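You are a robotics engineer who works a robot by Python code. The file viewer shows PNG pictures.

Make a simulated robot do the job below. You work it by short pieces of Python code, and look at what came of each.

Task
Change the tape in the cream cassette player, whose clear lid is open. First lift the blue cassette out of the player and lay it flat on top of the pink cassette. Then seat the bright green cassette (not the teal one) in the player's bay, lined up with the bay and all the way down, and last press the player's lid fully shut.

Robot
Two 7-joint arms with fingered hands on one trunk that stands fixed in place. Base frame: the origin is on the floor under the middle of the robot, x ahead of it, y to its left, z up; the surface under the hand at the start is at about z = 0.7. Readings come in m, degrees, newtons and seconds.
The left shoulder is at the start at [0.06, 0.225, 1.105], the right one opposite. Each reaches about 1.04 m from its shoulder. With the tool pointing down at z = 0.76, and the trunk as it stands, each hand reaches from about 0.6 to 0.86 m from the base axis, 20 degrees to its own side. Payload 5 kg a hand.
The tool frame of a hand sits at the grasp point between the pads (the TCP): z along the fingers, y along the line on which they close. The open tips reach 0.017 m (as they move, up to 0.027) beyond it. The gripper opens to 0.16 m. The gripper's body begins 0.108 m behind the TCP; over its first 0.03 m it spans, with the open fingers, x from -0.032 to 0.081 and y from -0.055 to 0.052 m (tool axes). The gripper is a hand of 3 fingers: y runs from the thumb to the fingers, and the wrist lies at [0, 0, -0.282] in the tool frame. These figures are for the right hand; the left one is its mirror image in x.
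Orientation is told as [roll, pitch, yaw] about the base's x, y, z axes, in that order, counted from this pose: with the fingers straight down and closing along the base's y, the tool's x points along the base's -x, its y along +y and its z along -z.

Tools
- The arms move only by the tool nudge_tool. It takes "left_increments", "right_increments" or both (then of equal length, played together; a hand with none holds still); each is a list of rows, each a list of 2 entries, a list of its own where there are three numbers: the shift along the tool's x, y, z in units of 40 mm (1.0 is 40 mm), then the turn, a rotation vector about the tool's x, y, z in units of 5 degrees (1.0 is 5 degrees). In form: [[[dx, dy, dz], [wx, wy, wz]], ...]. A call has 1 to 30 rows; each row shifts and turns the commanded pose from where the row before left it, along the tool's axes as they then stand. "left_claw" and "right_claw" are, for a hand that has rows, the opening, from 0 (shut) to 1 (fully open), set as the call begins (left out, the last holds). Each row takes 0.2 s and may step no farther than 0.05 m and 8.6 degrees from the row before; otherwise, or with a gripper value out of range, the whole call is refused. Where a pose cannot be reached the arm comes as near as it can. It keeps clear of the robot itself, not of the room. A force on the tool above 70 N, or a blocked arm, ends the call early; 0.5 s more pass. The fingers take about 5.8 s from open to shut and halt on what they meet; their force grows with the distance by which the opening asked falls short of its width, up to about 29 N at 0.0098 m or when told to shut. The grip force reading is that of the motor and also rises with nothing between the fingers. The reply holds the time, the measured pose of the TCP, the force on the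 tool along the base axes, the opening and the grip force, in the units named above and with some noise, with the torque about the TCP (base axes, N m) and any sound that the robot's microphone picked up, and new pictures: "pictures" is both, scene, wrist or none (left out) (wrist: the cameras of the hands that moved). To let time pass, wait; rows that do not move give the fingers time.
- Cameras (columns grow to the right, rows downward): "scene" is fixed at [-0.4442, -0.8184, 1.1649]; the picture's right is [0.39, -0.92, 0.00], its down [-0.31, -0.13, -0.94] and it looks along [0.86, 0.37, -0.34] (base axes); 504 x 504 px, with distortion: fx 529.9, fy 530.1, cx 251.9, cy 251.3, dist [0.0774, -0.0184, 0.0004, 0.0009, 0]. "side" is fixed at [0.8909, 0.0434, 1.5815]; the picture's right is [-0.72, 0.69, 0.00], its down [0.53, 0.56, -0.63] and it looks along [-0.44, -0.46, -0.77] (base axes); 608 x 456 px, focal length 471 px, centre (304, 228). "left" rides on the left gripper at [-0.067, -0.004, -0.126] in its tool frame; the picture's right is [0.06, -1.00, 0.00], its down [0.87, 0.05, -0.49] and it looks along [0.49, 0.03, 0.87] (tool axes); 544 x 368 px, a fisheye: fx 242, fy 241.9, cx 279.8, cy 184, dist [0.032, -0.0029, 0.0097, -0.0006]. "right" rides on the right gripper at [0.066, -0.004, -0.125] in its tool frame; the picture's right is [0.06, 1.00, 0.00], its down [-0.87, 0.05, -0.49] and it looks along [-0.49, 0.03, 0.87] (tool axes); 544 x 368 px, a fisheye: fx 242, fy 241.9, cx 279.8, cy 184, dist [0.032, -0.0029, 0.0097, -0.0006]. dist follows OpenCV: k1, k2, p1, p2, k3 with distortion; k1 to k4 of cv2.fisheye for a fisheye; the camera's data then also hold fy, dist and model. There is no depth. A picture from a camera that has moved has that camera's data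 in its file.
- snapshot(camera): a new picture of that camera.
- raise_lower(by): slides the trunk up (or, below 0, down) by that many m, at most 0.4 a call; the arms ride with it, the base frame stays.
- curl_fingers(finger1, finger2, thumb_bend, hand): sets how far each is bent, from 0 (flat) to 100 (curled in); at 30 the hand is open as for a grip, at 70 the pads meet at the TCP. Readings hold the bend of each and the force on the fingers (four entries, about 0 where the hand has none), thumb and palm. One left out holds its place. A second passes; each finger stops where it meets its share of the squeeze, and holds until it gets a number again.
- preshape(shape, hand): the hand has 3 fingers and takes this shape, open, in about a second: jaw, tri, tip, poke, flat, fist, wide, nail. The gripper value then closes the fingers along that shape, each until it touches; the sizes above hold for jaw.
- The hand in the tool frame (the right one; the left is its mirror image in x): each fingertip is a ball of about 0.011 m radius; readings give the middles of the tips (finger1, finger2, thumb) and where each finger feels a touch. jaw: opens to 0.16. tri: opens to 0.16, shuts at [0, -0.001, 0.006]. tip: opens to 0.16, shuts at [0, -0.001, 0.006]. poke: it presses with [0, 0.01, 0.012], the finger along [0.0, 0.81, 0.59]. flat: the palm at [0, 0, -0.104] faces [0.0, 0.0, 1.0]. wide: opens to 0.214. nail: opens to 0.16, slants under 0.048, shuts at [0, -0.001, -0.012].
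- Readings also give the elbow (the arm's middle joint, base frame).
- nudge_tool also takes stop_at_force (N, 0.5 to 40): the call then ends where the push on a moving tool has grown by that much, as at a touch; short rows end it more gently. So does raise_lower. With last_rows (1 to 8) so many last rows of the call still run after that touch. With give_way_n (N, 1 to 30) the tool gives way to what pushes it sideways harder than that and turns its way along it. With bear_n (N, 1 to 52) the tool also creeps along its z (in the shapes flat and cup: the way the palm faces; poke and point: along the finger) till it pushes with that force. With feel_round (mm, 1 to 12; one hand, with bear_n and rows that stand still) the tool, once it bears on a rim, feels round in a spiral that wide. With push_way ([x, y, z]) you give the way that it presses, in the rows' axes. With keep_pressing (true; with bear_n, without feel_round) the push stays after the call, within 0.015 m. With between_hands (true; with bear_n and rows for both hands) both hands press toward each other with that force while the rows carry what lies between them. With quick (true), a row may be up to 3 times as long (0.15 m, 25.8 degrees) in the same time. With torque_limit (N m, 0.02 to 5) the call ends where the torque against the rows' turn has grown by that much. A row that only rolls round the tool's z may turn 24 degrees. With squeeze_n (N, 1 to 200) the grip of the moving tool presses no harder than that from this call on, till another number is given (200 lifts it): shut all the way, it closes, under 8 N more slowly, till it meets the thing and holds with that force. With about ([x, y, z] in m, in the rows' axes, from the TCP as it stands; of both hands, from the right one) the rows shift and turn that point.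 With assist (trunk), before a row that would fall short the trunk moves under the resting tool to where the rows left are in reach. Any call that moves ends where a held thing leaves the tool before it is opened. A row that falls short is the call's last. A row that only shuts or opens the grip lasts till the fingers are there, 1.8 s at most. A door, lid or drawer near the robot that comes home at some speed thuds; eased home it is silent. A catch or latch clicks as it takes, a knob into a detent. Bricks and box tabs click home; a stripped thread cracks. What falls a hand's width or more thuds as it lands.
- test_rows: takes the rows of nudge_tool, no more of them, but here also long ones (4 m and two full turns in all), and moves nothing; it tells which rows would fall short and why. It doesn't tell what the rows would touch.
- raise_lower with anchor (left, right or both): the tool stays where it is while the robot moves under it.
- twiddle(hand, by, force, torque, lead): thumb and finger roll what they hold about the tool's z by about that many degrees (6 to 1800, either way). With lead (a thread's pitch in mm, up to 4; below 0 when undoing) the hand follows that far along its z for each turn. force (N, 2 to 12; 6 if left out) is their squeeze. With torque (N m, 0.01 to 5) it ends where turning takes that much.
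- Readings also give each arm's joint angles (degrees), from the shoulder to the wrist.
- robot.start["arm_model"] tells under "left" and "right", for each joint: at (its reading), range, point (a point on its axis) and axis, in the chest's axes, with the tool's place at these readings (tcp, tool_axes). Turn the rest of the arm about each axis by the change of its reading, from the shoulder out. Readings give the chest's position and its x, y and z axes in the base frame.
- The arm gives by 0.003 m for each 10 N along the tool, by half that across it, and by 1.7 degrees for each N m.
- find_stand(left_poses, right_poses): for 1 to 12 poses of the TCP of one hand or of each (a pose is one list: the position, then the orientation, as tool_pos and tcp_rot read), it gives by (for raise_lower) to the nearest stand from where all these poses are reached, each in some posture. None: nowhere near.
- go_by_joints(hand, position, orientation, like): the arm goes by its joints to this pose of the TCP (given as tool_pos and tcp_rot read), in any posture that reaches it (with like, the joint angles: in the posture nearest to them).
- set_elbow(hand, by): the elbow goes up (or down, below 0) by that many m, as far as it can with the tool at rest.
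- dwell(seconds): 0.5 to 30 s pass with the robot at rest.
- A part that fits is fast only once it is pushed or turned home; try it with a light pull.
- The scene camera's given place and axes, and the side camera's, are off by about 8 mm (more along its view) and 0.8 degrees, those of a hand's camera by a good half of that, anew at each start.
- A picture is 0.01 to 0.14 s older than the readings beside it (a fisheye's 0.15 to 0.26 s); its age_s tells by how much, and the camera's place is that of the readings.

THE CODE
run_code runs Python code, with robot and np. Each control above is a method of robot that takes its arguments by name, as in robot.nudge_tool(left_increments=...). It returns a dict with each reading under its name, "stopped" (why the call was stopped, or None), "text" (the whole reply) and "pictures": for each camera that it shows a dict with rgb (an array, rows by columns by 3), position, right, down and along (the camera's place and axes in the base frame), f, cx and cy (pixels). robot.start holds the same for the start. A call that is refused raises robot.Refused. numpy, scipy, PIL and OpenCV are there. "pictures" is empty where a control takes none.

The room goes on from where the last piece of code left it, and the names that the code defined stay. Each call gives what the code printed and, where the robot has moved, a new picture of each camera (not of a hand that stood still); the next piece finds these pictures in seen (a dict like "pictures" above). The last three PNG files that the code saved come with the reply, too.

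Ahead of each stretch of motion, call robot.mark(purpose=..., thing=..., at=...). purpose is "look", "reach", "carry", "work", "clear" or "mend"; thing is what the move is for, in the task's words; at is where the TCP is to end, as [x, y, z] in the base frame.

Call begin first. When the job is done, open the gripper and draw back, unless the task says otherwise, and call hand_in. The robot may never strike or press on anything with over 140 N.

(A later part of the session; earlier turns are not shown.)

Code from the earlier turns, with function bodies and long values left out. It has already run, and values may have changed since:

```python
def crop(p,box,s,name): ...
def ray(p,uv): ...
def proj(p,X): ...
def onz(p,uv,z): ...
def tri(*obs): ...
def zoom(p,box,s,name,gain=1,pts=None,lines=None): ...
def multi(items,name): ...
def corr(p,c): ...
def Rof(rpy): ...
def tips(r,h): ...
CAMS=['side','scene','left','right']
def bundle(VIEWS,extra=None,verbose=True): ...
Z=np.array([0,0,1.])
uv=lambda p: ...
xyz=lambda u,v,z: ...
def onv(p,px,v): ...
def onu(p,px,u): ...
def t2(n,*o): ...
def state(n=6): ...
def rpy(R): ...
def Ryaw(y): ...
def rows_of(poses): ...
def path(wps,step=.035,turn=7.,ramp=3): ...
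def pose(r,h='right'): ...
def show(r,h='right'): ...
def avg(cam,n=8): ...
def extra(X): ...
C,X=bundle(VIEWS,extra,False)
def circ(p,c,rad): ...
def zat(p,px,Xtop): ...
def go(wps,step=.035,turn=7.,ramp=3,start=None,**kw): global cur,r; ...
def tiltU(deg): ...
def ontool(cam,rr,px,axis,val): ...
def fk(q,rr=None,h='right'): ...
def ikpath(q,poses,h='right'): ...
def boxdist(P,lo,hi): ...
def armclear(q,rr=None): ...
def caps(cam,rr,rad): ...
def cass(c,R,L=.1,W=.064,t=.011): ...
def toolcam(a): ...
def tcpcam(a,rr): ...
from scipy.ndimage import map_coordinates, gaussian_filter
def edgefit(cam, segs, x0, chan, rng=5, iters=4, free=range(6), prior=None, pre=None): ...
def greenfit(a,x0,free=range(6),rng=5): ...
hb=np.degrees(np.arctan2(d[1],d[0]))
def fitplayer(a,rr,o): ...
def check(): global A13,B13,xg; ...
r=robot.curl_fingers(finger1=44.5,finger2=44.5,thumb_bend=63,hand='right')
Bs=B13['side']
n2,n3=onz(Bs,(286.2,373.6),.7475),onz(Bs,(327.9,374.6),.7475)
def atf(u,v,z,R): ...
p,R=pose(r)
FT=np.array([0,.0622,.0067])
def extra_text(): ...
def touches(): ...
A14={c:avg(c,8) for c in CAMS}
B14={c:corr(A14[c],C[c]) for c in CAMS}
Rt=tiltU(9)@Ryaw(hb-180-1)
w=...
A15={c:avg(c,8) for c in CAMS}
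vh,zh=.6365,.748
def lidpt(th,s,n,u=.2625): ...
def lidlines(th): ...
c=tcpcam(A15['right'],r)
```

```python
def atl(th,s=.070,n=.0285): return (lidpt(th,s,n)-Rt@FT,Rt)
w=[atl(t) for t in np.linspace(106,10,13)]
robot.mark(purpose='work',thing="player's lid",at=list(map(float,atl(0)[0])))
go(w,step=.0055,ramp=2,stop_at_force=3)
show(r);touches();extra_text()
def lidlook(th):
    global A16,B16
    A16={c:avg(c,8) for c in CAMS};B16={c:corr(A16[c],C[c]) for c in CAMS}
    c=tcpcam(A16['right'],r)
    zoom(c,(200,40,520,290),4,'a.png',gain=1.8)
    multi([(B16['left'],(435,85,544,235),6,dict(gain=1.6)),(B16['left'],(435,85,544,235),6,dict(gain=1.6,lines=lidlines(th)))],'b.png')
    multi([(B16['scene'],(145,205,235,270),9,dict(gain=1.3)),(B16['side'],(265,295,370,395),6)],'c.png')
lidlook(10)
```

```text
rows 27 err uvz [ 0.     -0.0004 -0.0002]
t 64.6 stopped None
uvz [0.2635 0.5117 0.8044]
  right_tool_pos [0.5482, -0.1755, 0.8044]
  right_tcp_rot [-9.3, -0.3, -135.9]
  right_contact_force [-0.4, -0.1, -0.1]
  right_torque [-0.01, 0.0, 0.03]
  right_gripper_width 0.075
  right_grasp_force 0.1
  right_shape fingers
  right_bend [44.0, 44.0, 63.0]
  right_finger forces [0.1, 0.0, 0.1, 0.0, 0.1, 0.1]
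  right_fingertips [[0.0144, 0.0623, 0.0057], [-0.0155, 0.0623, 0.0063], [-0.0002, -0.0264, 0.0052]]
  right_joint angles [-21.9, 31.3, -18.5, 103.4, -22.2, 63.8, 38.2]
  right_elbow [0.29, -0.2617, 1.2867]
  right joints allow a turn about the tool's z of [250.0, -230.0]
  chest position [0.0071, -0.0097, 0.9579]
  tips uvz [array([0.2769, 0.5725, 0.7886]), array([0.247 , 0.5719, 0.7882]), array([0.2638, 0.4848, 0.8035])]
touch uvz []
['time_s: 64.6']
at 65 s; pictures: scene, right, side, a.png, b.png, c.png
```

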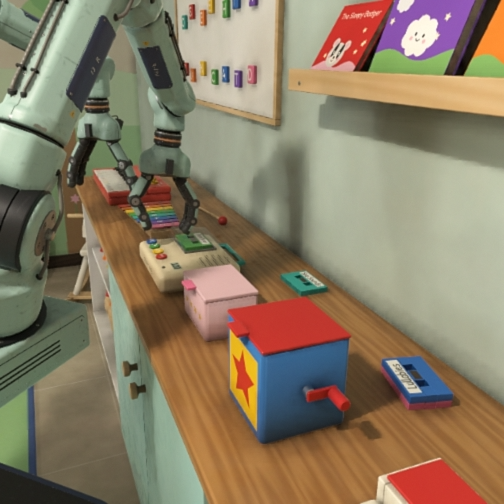

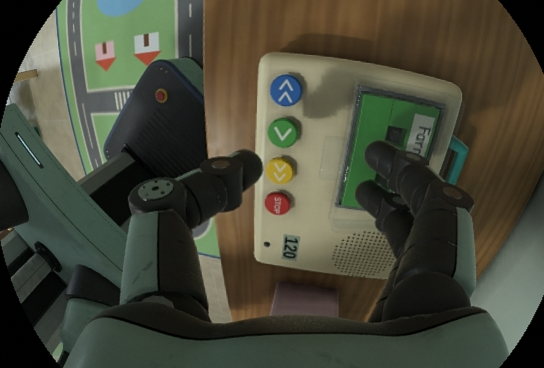

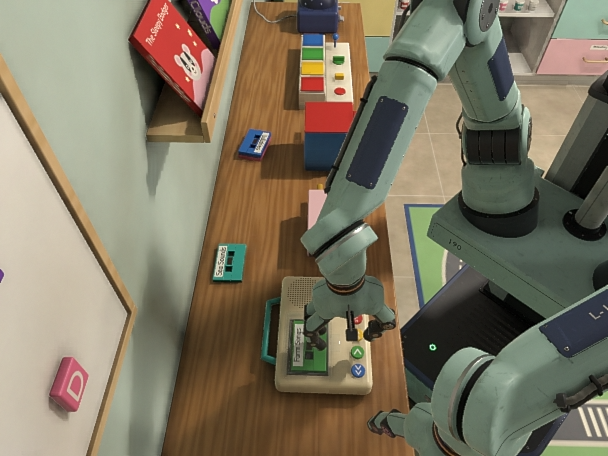

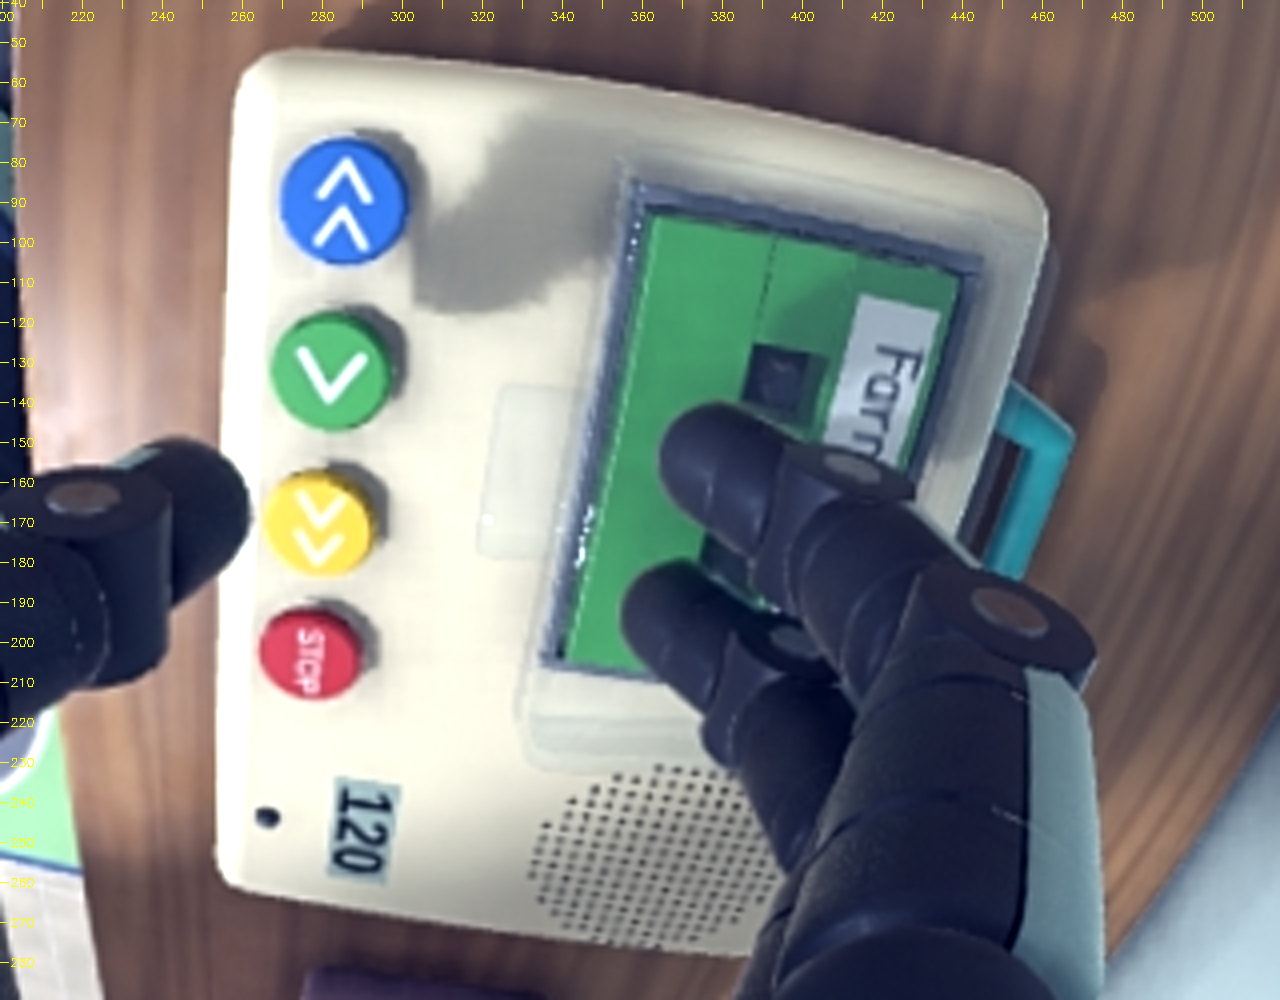

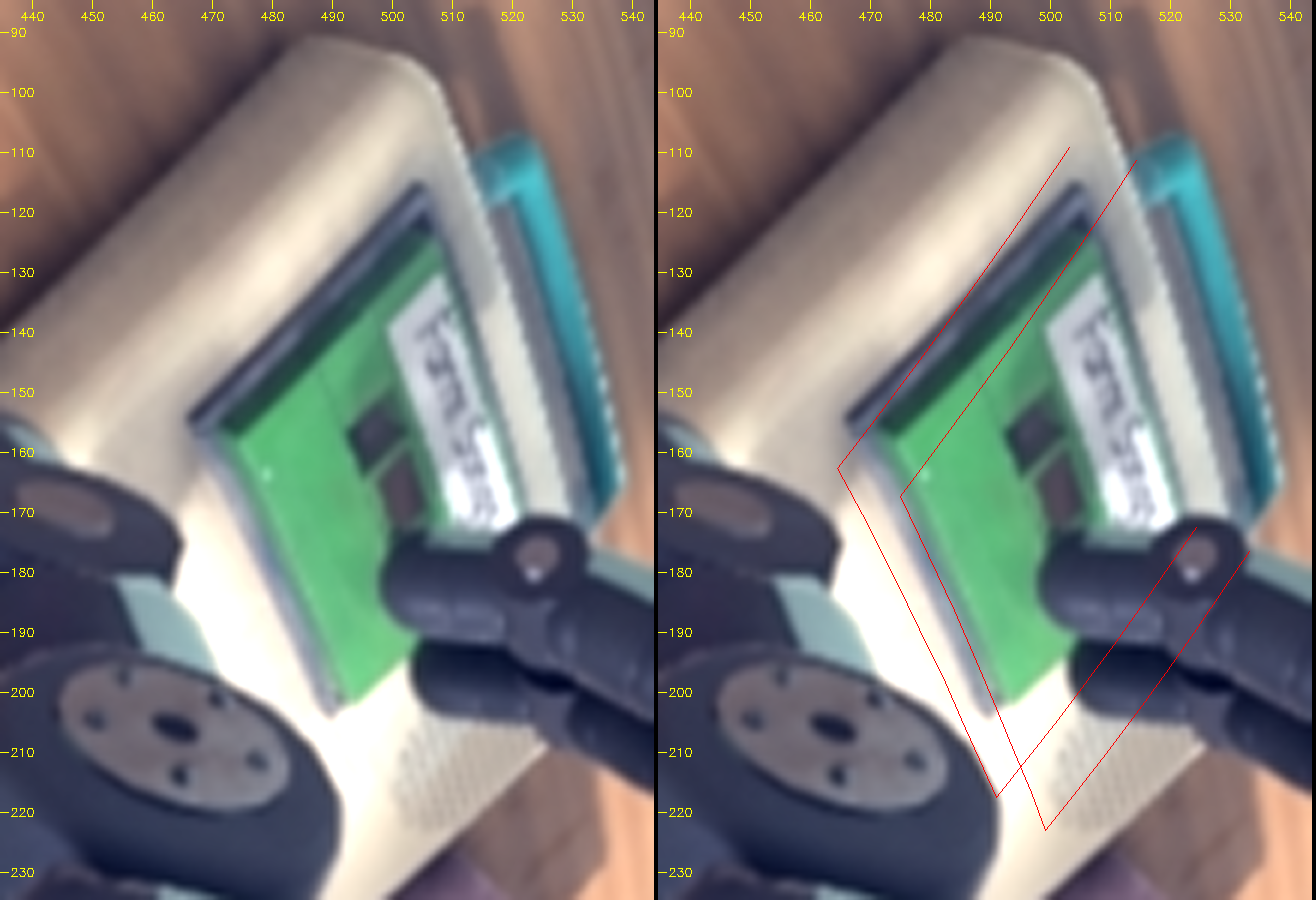

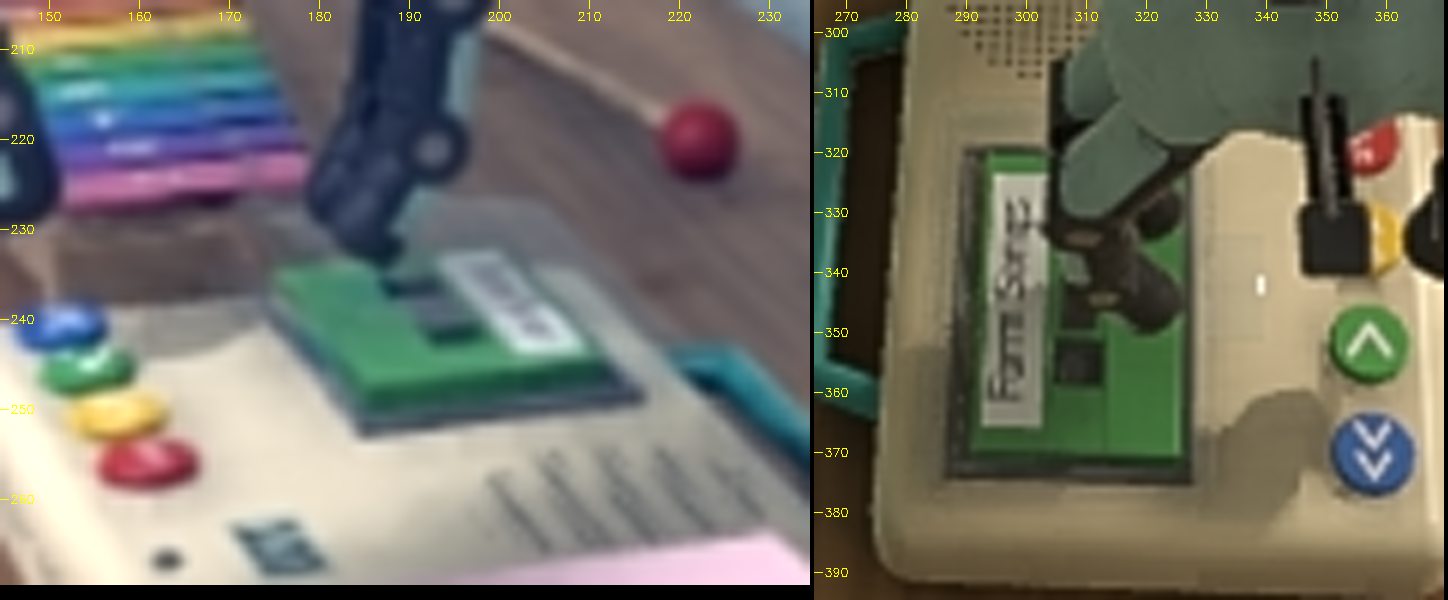

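```python
go([atf(.2625,.567,.777,Rt),atf(.2625,.5665,.764,Rt)],step=.0022,ramp=1,stop_at_force=12)
show(r);touches();extra_text()
lidlook(0)
```

```text
rows 12 err uvz [0.0006 0.0007 0.0129]
t 67.2 stopped stopped in row 11 (right hand): the force on the tool changed by as much as was asked; the commanded pose now lies on the row's line, as far along as the tool got
uvz [0.2641 0.5068 0.7932]
  right_tool_pos [0.5451, -0.1716, 0.7932]
  right_tcp_rot [-7.6, -0.3, -136.1]
  right_contact_force [-0.1, 0.6, 4.2]
  right_torque [-0.21, -0.16, 0.0]
  right_gripper_width 0.0751
  right_grasp_force 2.1
  right_shape fingers
  right_bend [44.0, 44.0, 63.0]
  right_finger forces [0.0, 3.7, 0.1, 0.0, 0.0, 0.0]
  right_fingertips [[0.0144, 0.0623, 0.0057], [-0.0161, 0.0623, 0.0082], [-0.0002, -0.0264, 0.0052]]
  right_touch [None, [-0.013, 0.0663, 0.0188], None]
  right_joint angles [-23.0, 31.6, -19.1, 105.5, -22.0, 59.9, 41.0]
  right_elbow [0.2888, -0.2579, 1.2851]
  right joints allow a turn about the tool's z of [250.0, -240.0]
  chest position [0.0069, -0.0096, 0.9578]
  tips uvz [array([0.2773, 0.568 , 0.7792]), array([0.2468, 0.5671, 0.7769]), array([0.2644, 0.4799, 0.7915])]
touch uvz [None, array([0.2497, 0.5698, 0.7659]), None]
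['time_s: 67.2', 'heard: thud', "stopped in row 11 (right hand): the force on the tool changed by as much as was asked; the commanded pose now lies on the row's line, as far along as the tool got"]
at 67 s; pictures: scene, right, side, a.png, b.png, c.png
```

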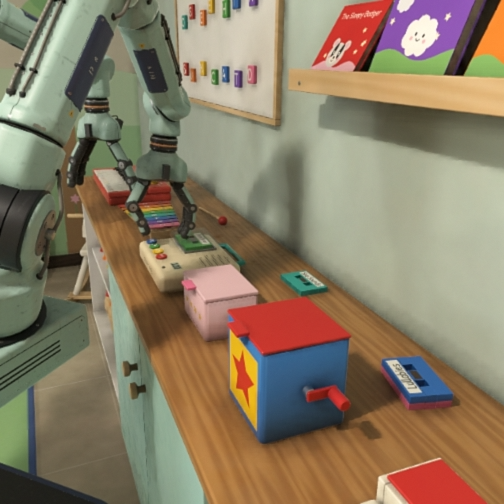

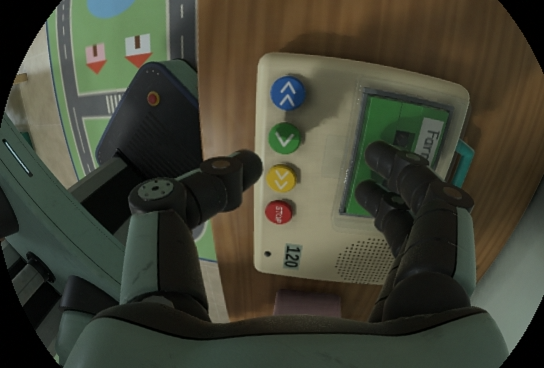

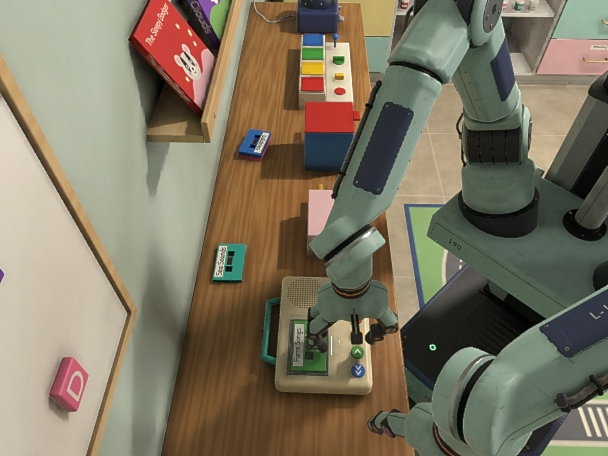

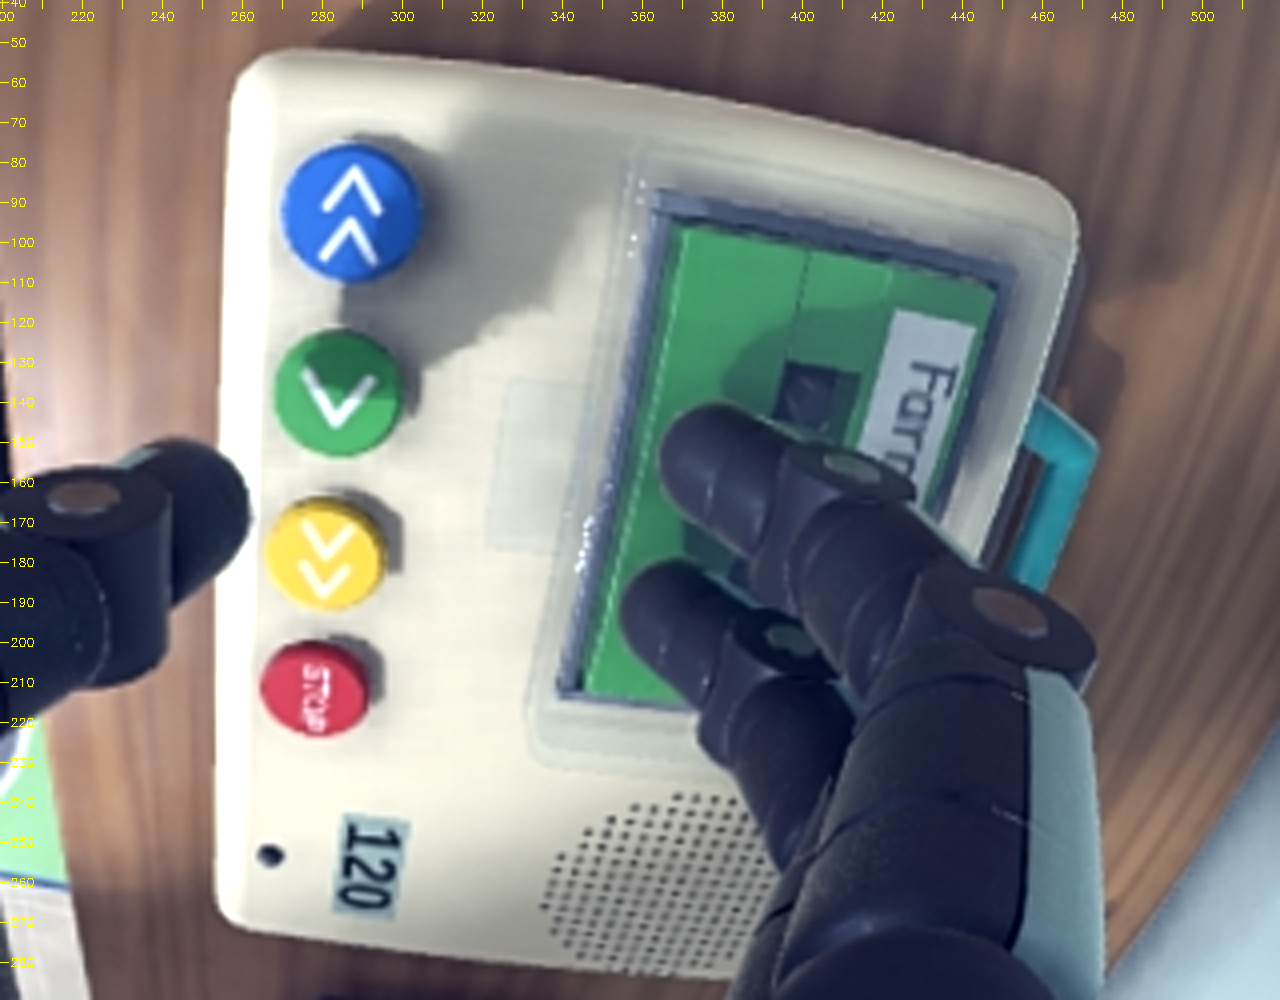

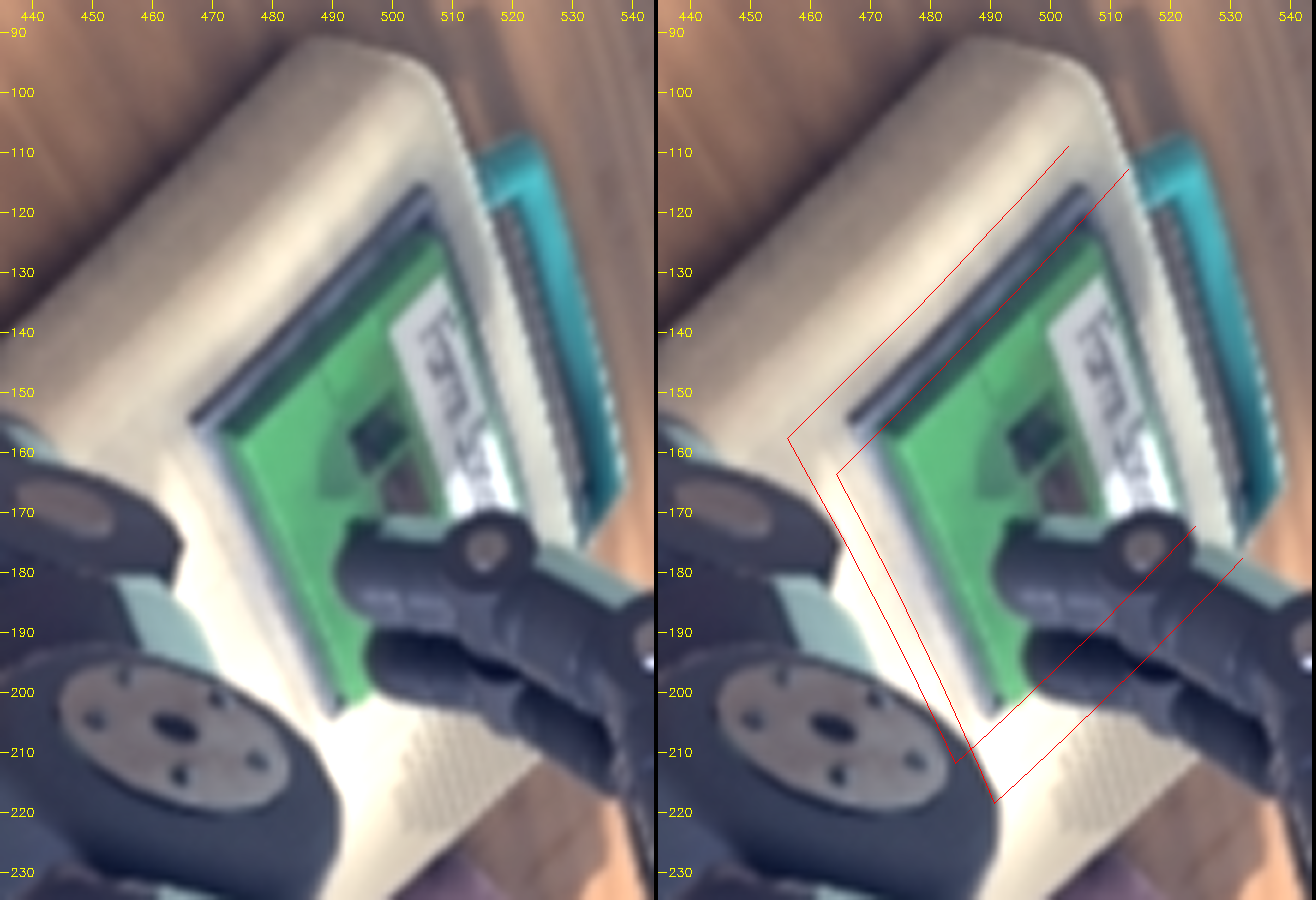

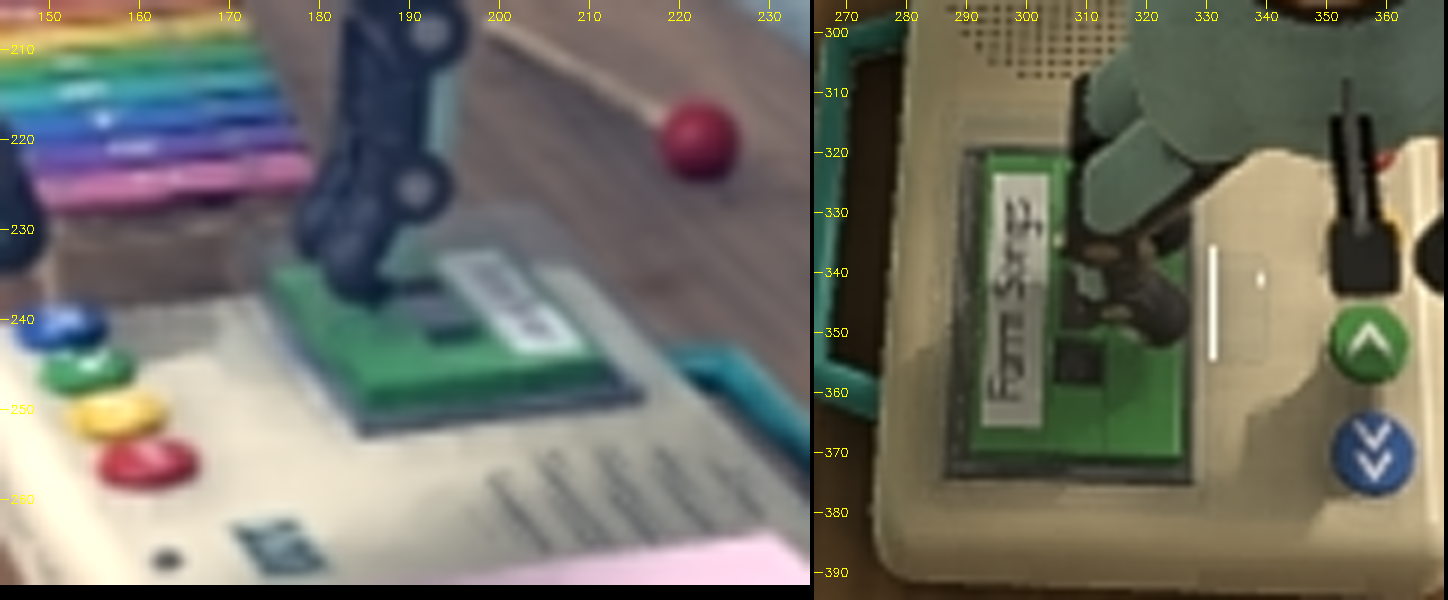

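```python
S=corr(avg('scene',24),C['scene'])
D=dict(S);a,b=S['f32'],A15['scene']['f32'];b=b*a[255:290,140:180].mean()/b[255:290,140:180].mean()
D['f32']=np.repeat((128+6*(a-b).mean(2))[...,None],3,2)
multi([(D,(160,215,230,262),11),(D,(160,215,230,262),11,dict(lines=lidlines(0)))],'a.png')
c=tcpcam(avg('right',16),r)
E=dict(c);g=c['f32'].mean(2);E['f32']=np.repeat((128+9*(g-gaussian_filter(g,4)))[...,None],3,2)
multi([(E,(310,60,490,260),4),(E,(310,60,490,260),4,dict(lines=lidlines(0)))],'b.png')
t2('tab +u',(c,(326.5,134)),(B16['side'],(340.3,355.3)))
t2('tab -u',(c,(321.3,176.3)),(B16['side'],(339.7,336.8)))
```

```text
tab +u [0.2763 0.5329 0.7408] [0.0005, 0.0005]
tab -u [0.2418 0.5332 0.7484] [0.0005, 0.0005]
at 67 s; pictures: a.png, b.png
```

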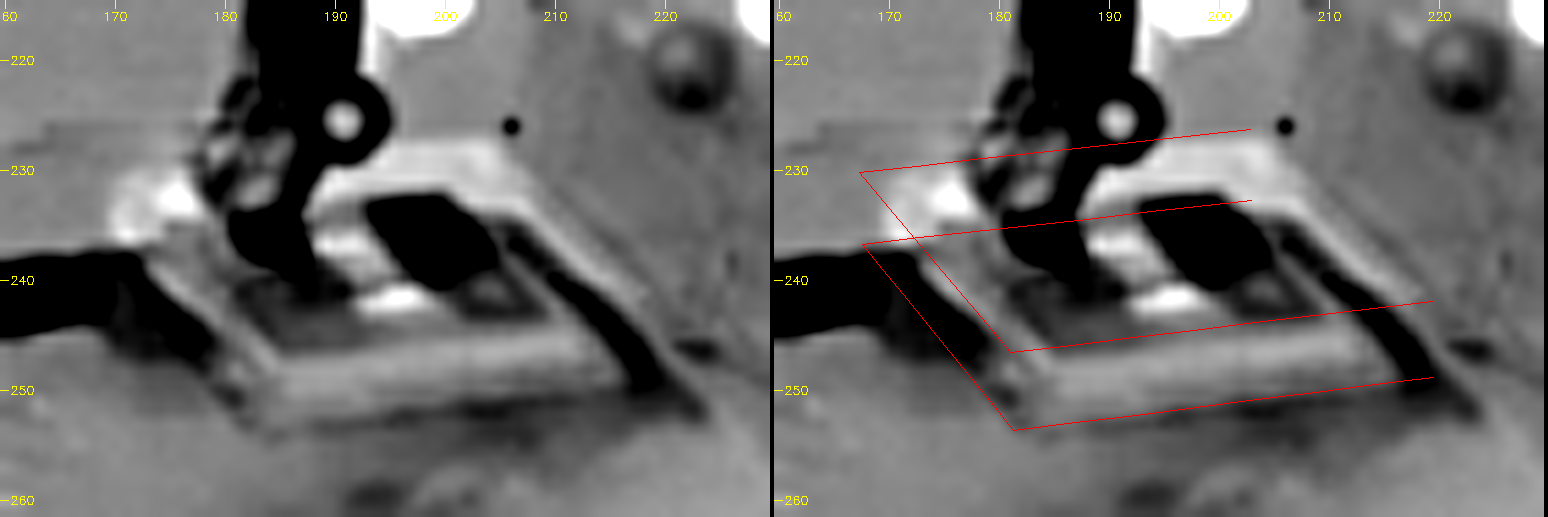

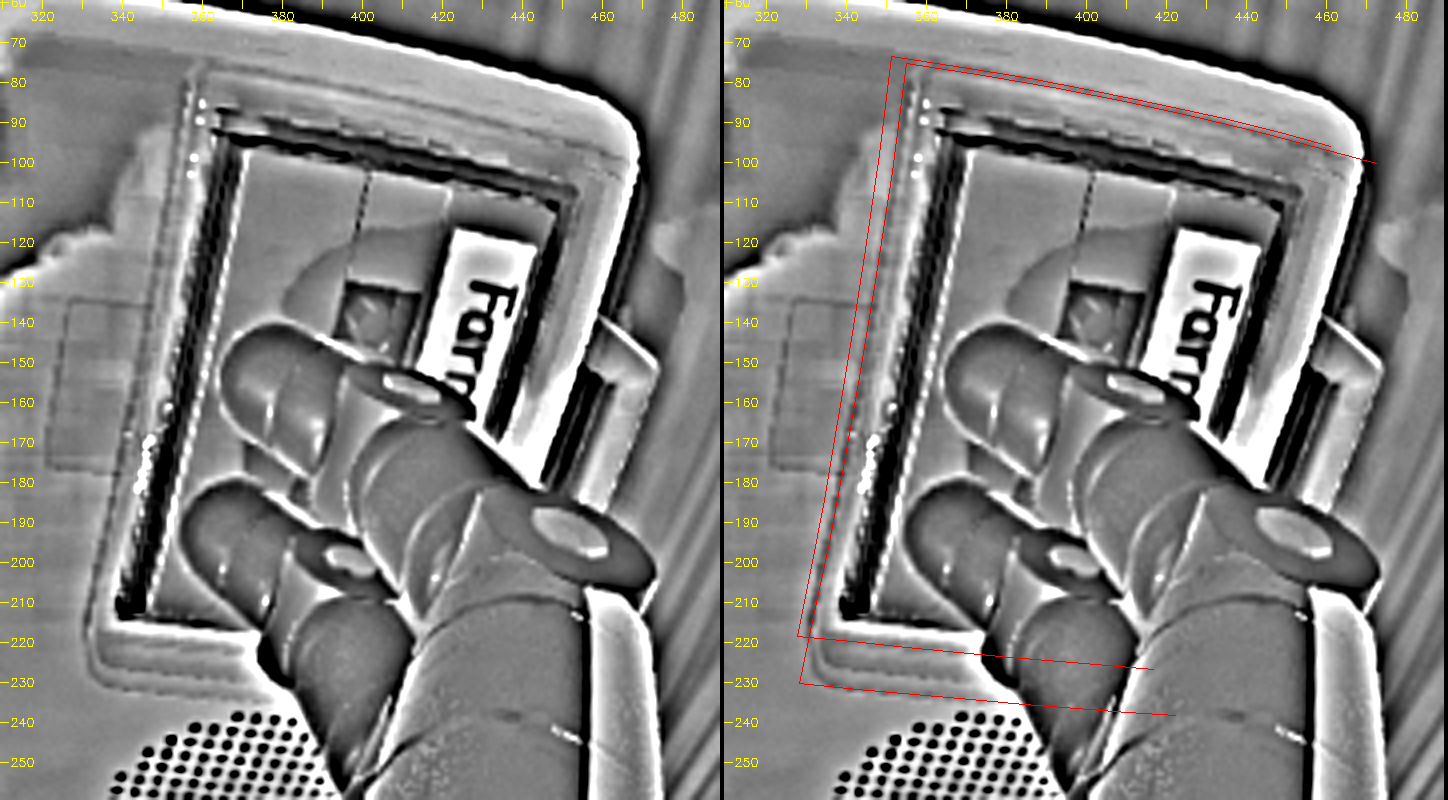

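```python
p,R=pose(r)
end=(xyz(.23,.49,.95),Ryaw(-135))
robot.mark(purpose='clear',thing="player's lid",at=list(map(float,end[0])))
go([(p+.04*Z,R),end],right_claw=1.)
show(r);extra_text()
F={c:corr(avg(c,16),C[c]) for c in CAMS}
D=dict(F['scene']);a,b=D['f32'],A15['scene']['f32'];b=b*a[255:290,140:180].mean()/b[255:290,140:180].mean()
D['f32']=np.repeat((128+6*(a-b).mean(2))[...,None],3,2)
multi([(D,(160,215,230,262),11),(D,(160,215,230,262),11,dict(lines=lidlines(0)))],'a.png')
multi([(F['side'],(255,290,380,400),6),(B16['side'],(255,290,380,400),6)],'b.png')
multi([(F['scene'],(370,345,465,420),7),(F['right'],(260,20,440,190),5)],'c.png')
```

```text
rows 7 err uvz [-0.0001  0.0019 -0.0005]
t 69.1 stopped None
uvz [0.2299 0.4919 0.9495]
  right_tool_pos [0.5104, -0.1853, 0.9495]
  right_tcp_rot [-0.9, 0.3, -134.9]
  right_contact_force [-0.5, -0.7, -0.8]
  right_torque [0.02, 0.0, 0.01]
  right_gripper_width 0.1592
  right_grasp_force 0.1
  right_shape jaw
  right_bend [30.0, 30.0, 30.0]
  right_finger forces [0.0, 0.0, 0.1, 0.0, 0.0, 0.0]
  right_fingertips [[0.0152, 0.0913, 0.006], [-0.0152, 0.09, 0.0061], [0.0011, -0.0922, 0.0052]]
  right_joint angles [-34.4, 15.1, -20.2, 104.0, -37.9, 80.0, 43.2]
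  right_elbow [0.1809, -0.2921, 1.3302]
  right joints allow a turn about the tool's z of [260.0, -220.0]
  chest position [0.0071, -0.0097, 0.9579]
  tips uvz [array([0.2453, 0.5831, 0.9421]), array([0.2149, 0.5819, 0.9419]), array([0.2308, 0.3997, 0.9458])]
['time_s: 69.1']
at 69 s; pictures: scene, right, side, a.png, b.png, c.png
```

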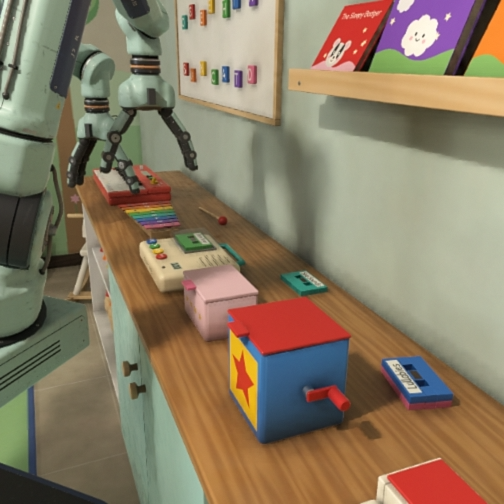

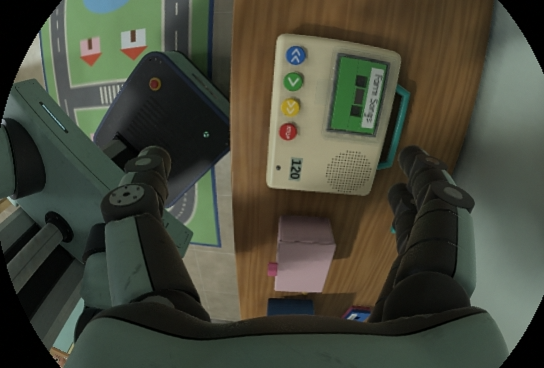

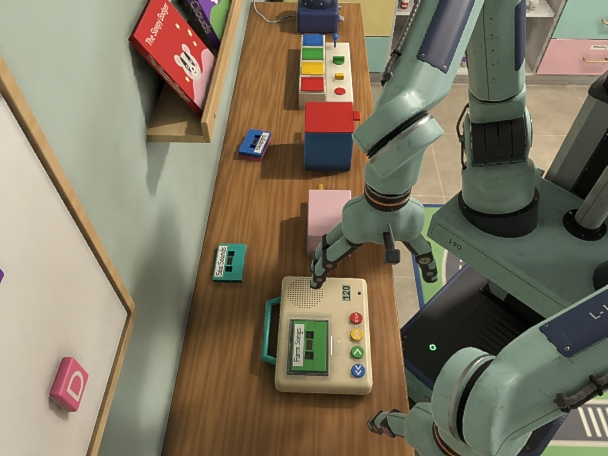

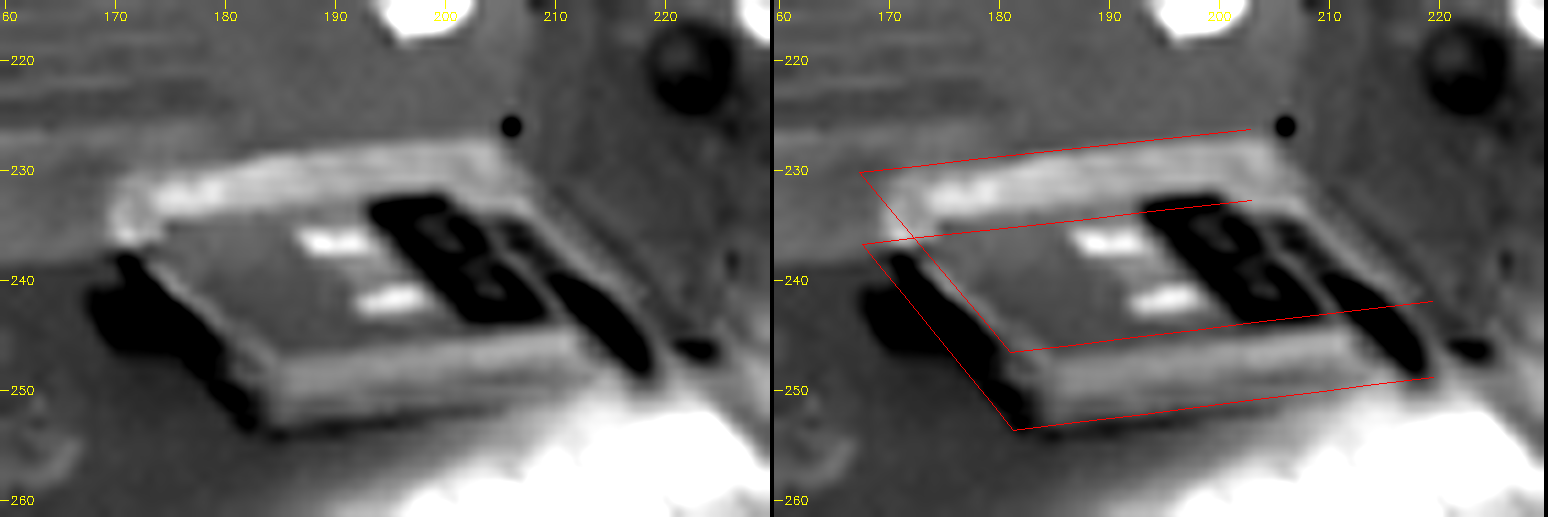

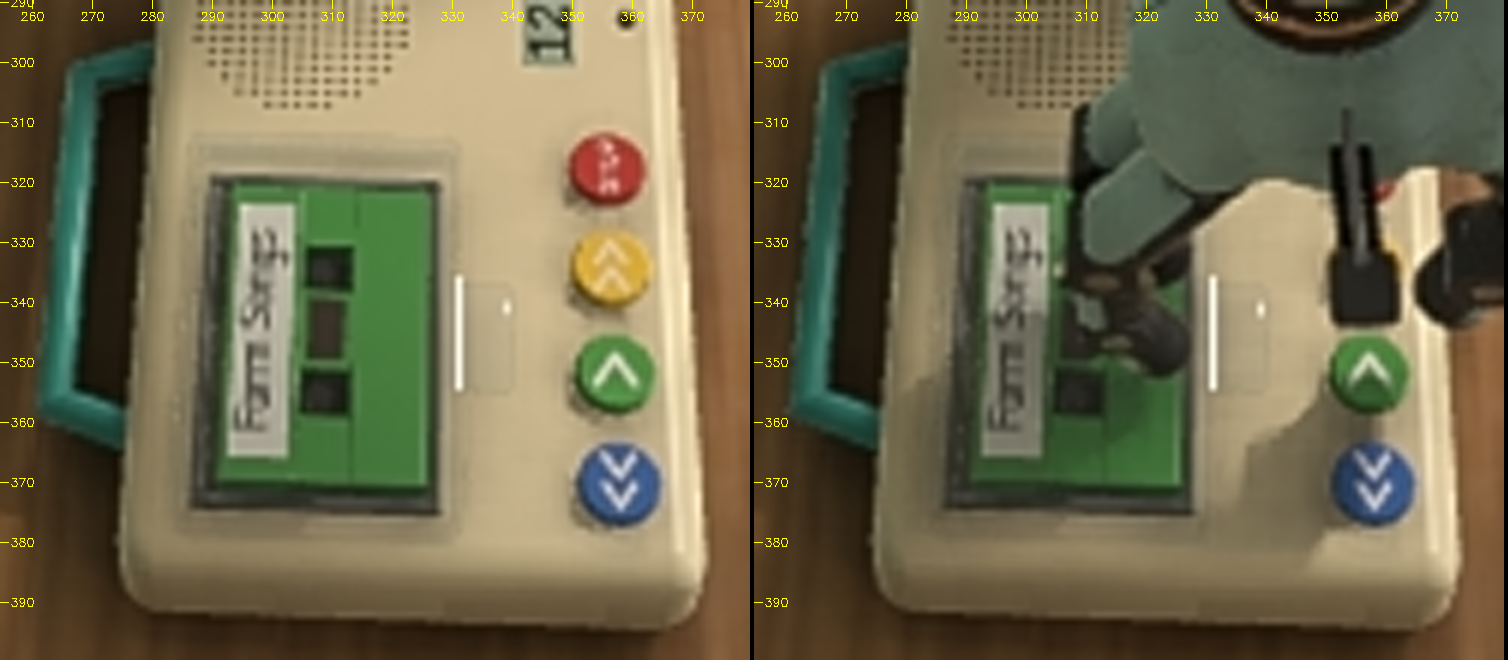

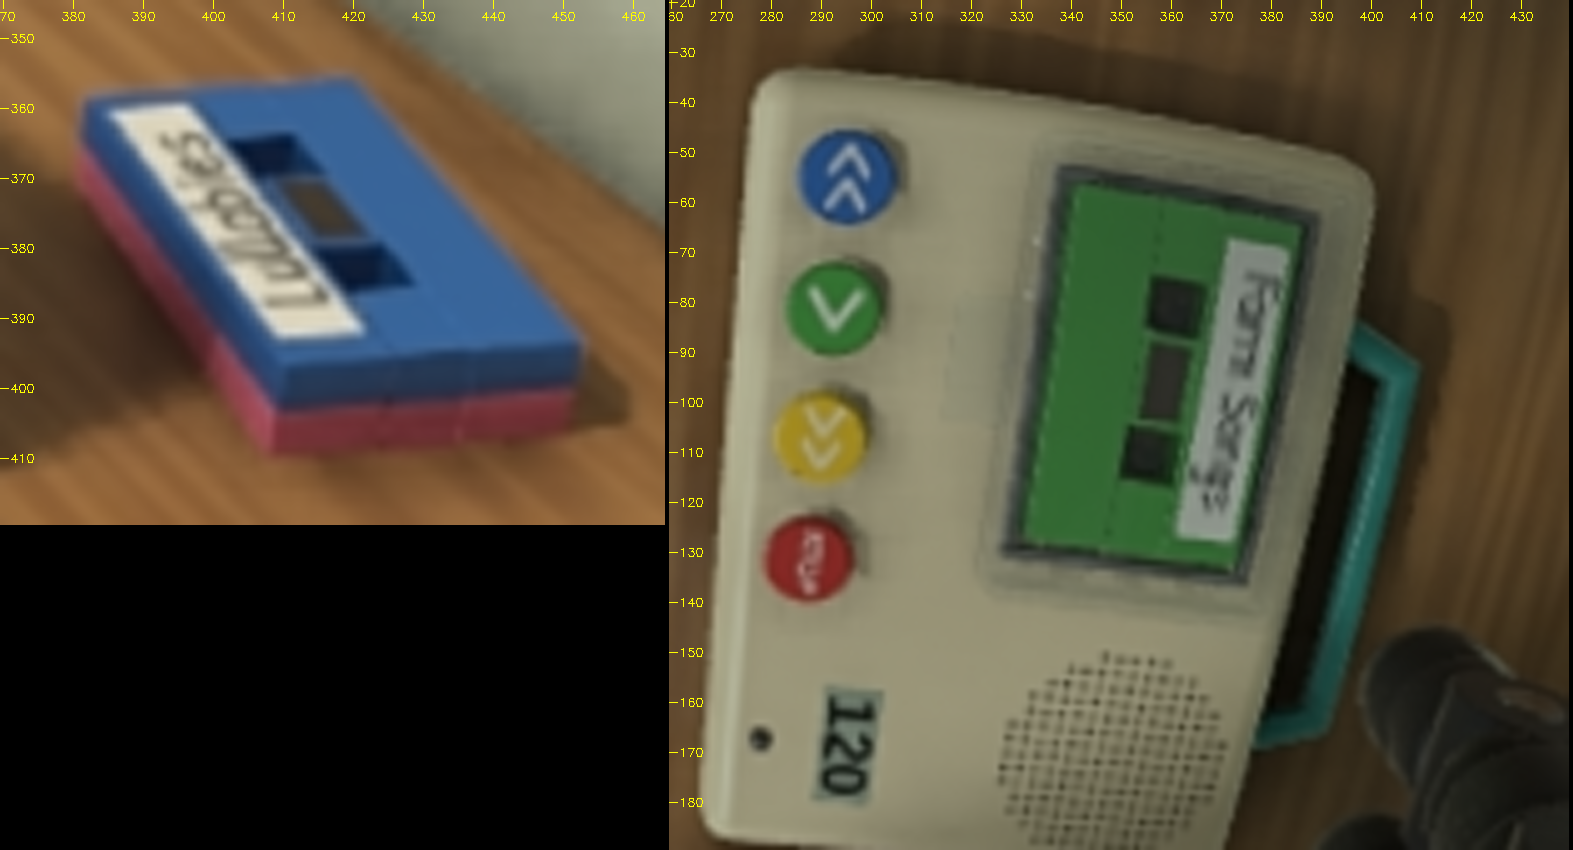

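Request:
hand_in()

```text
Handed in.
```

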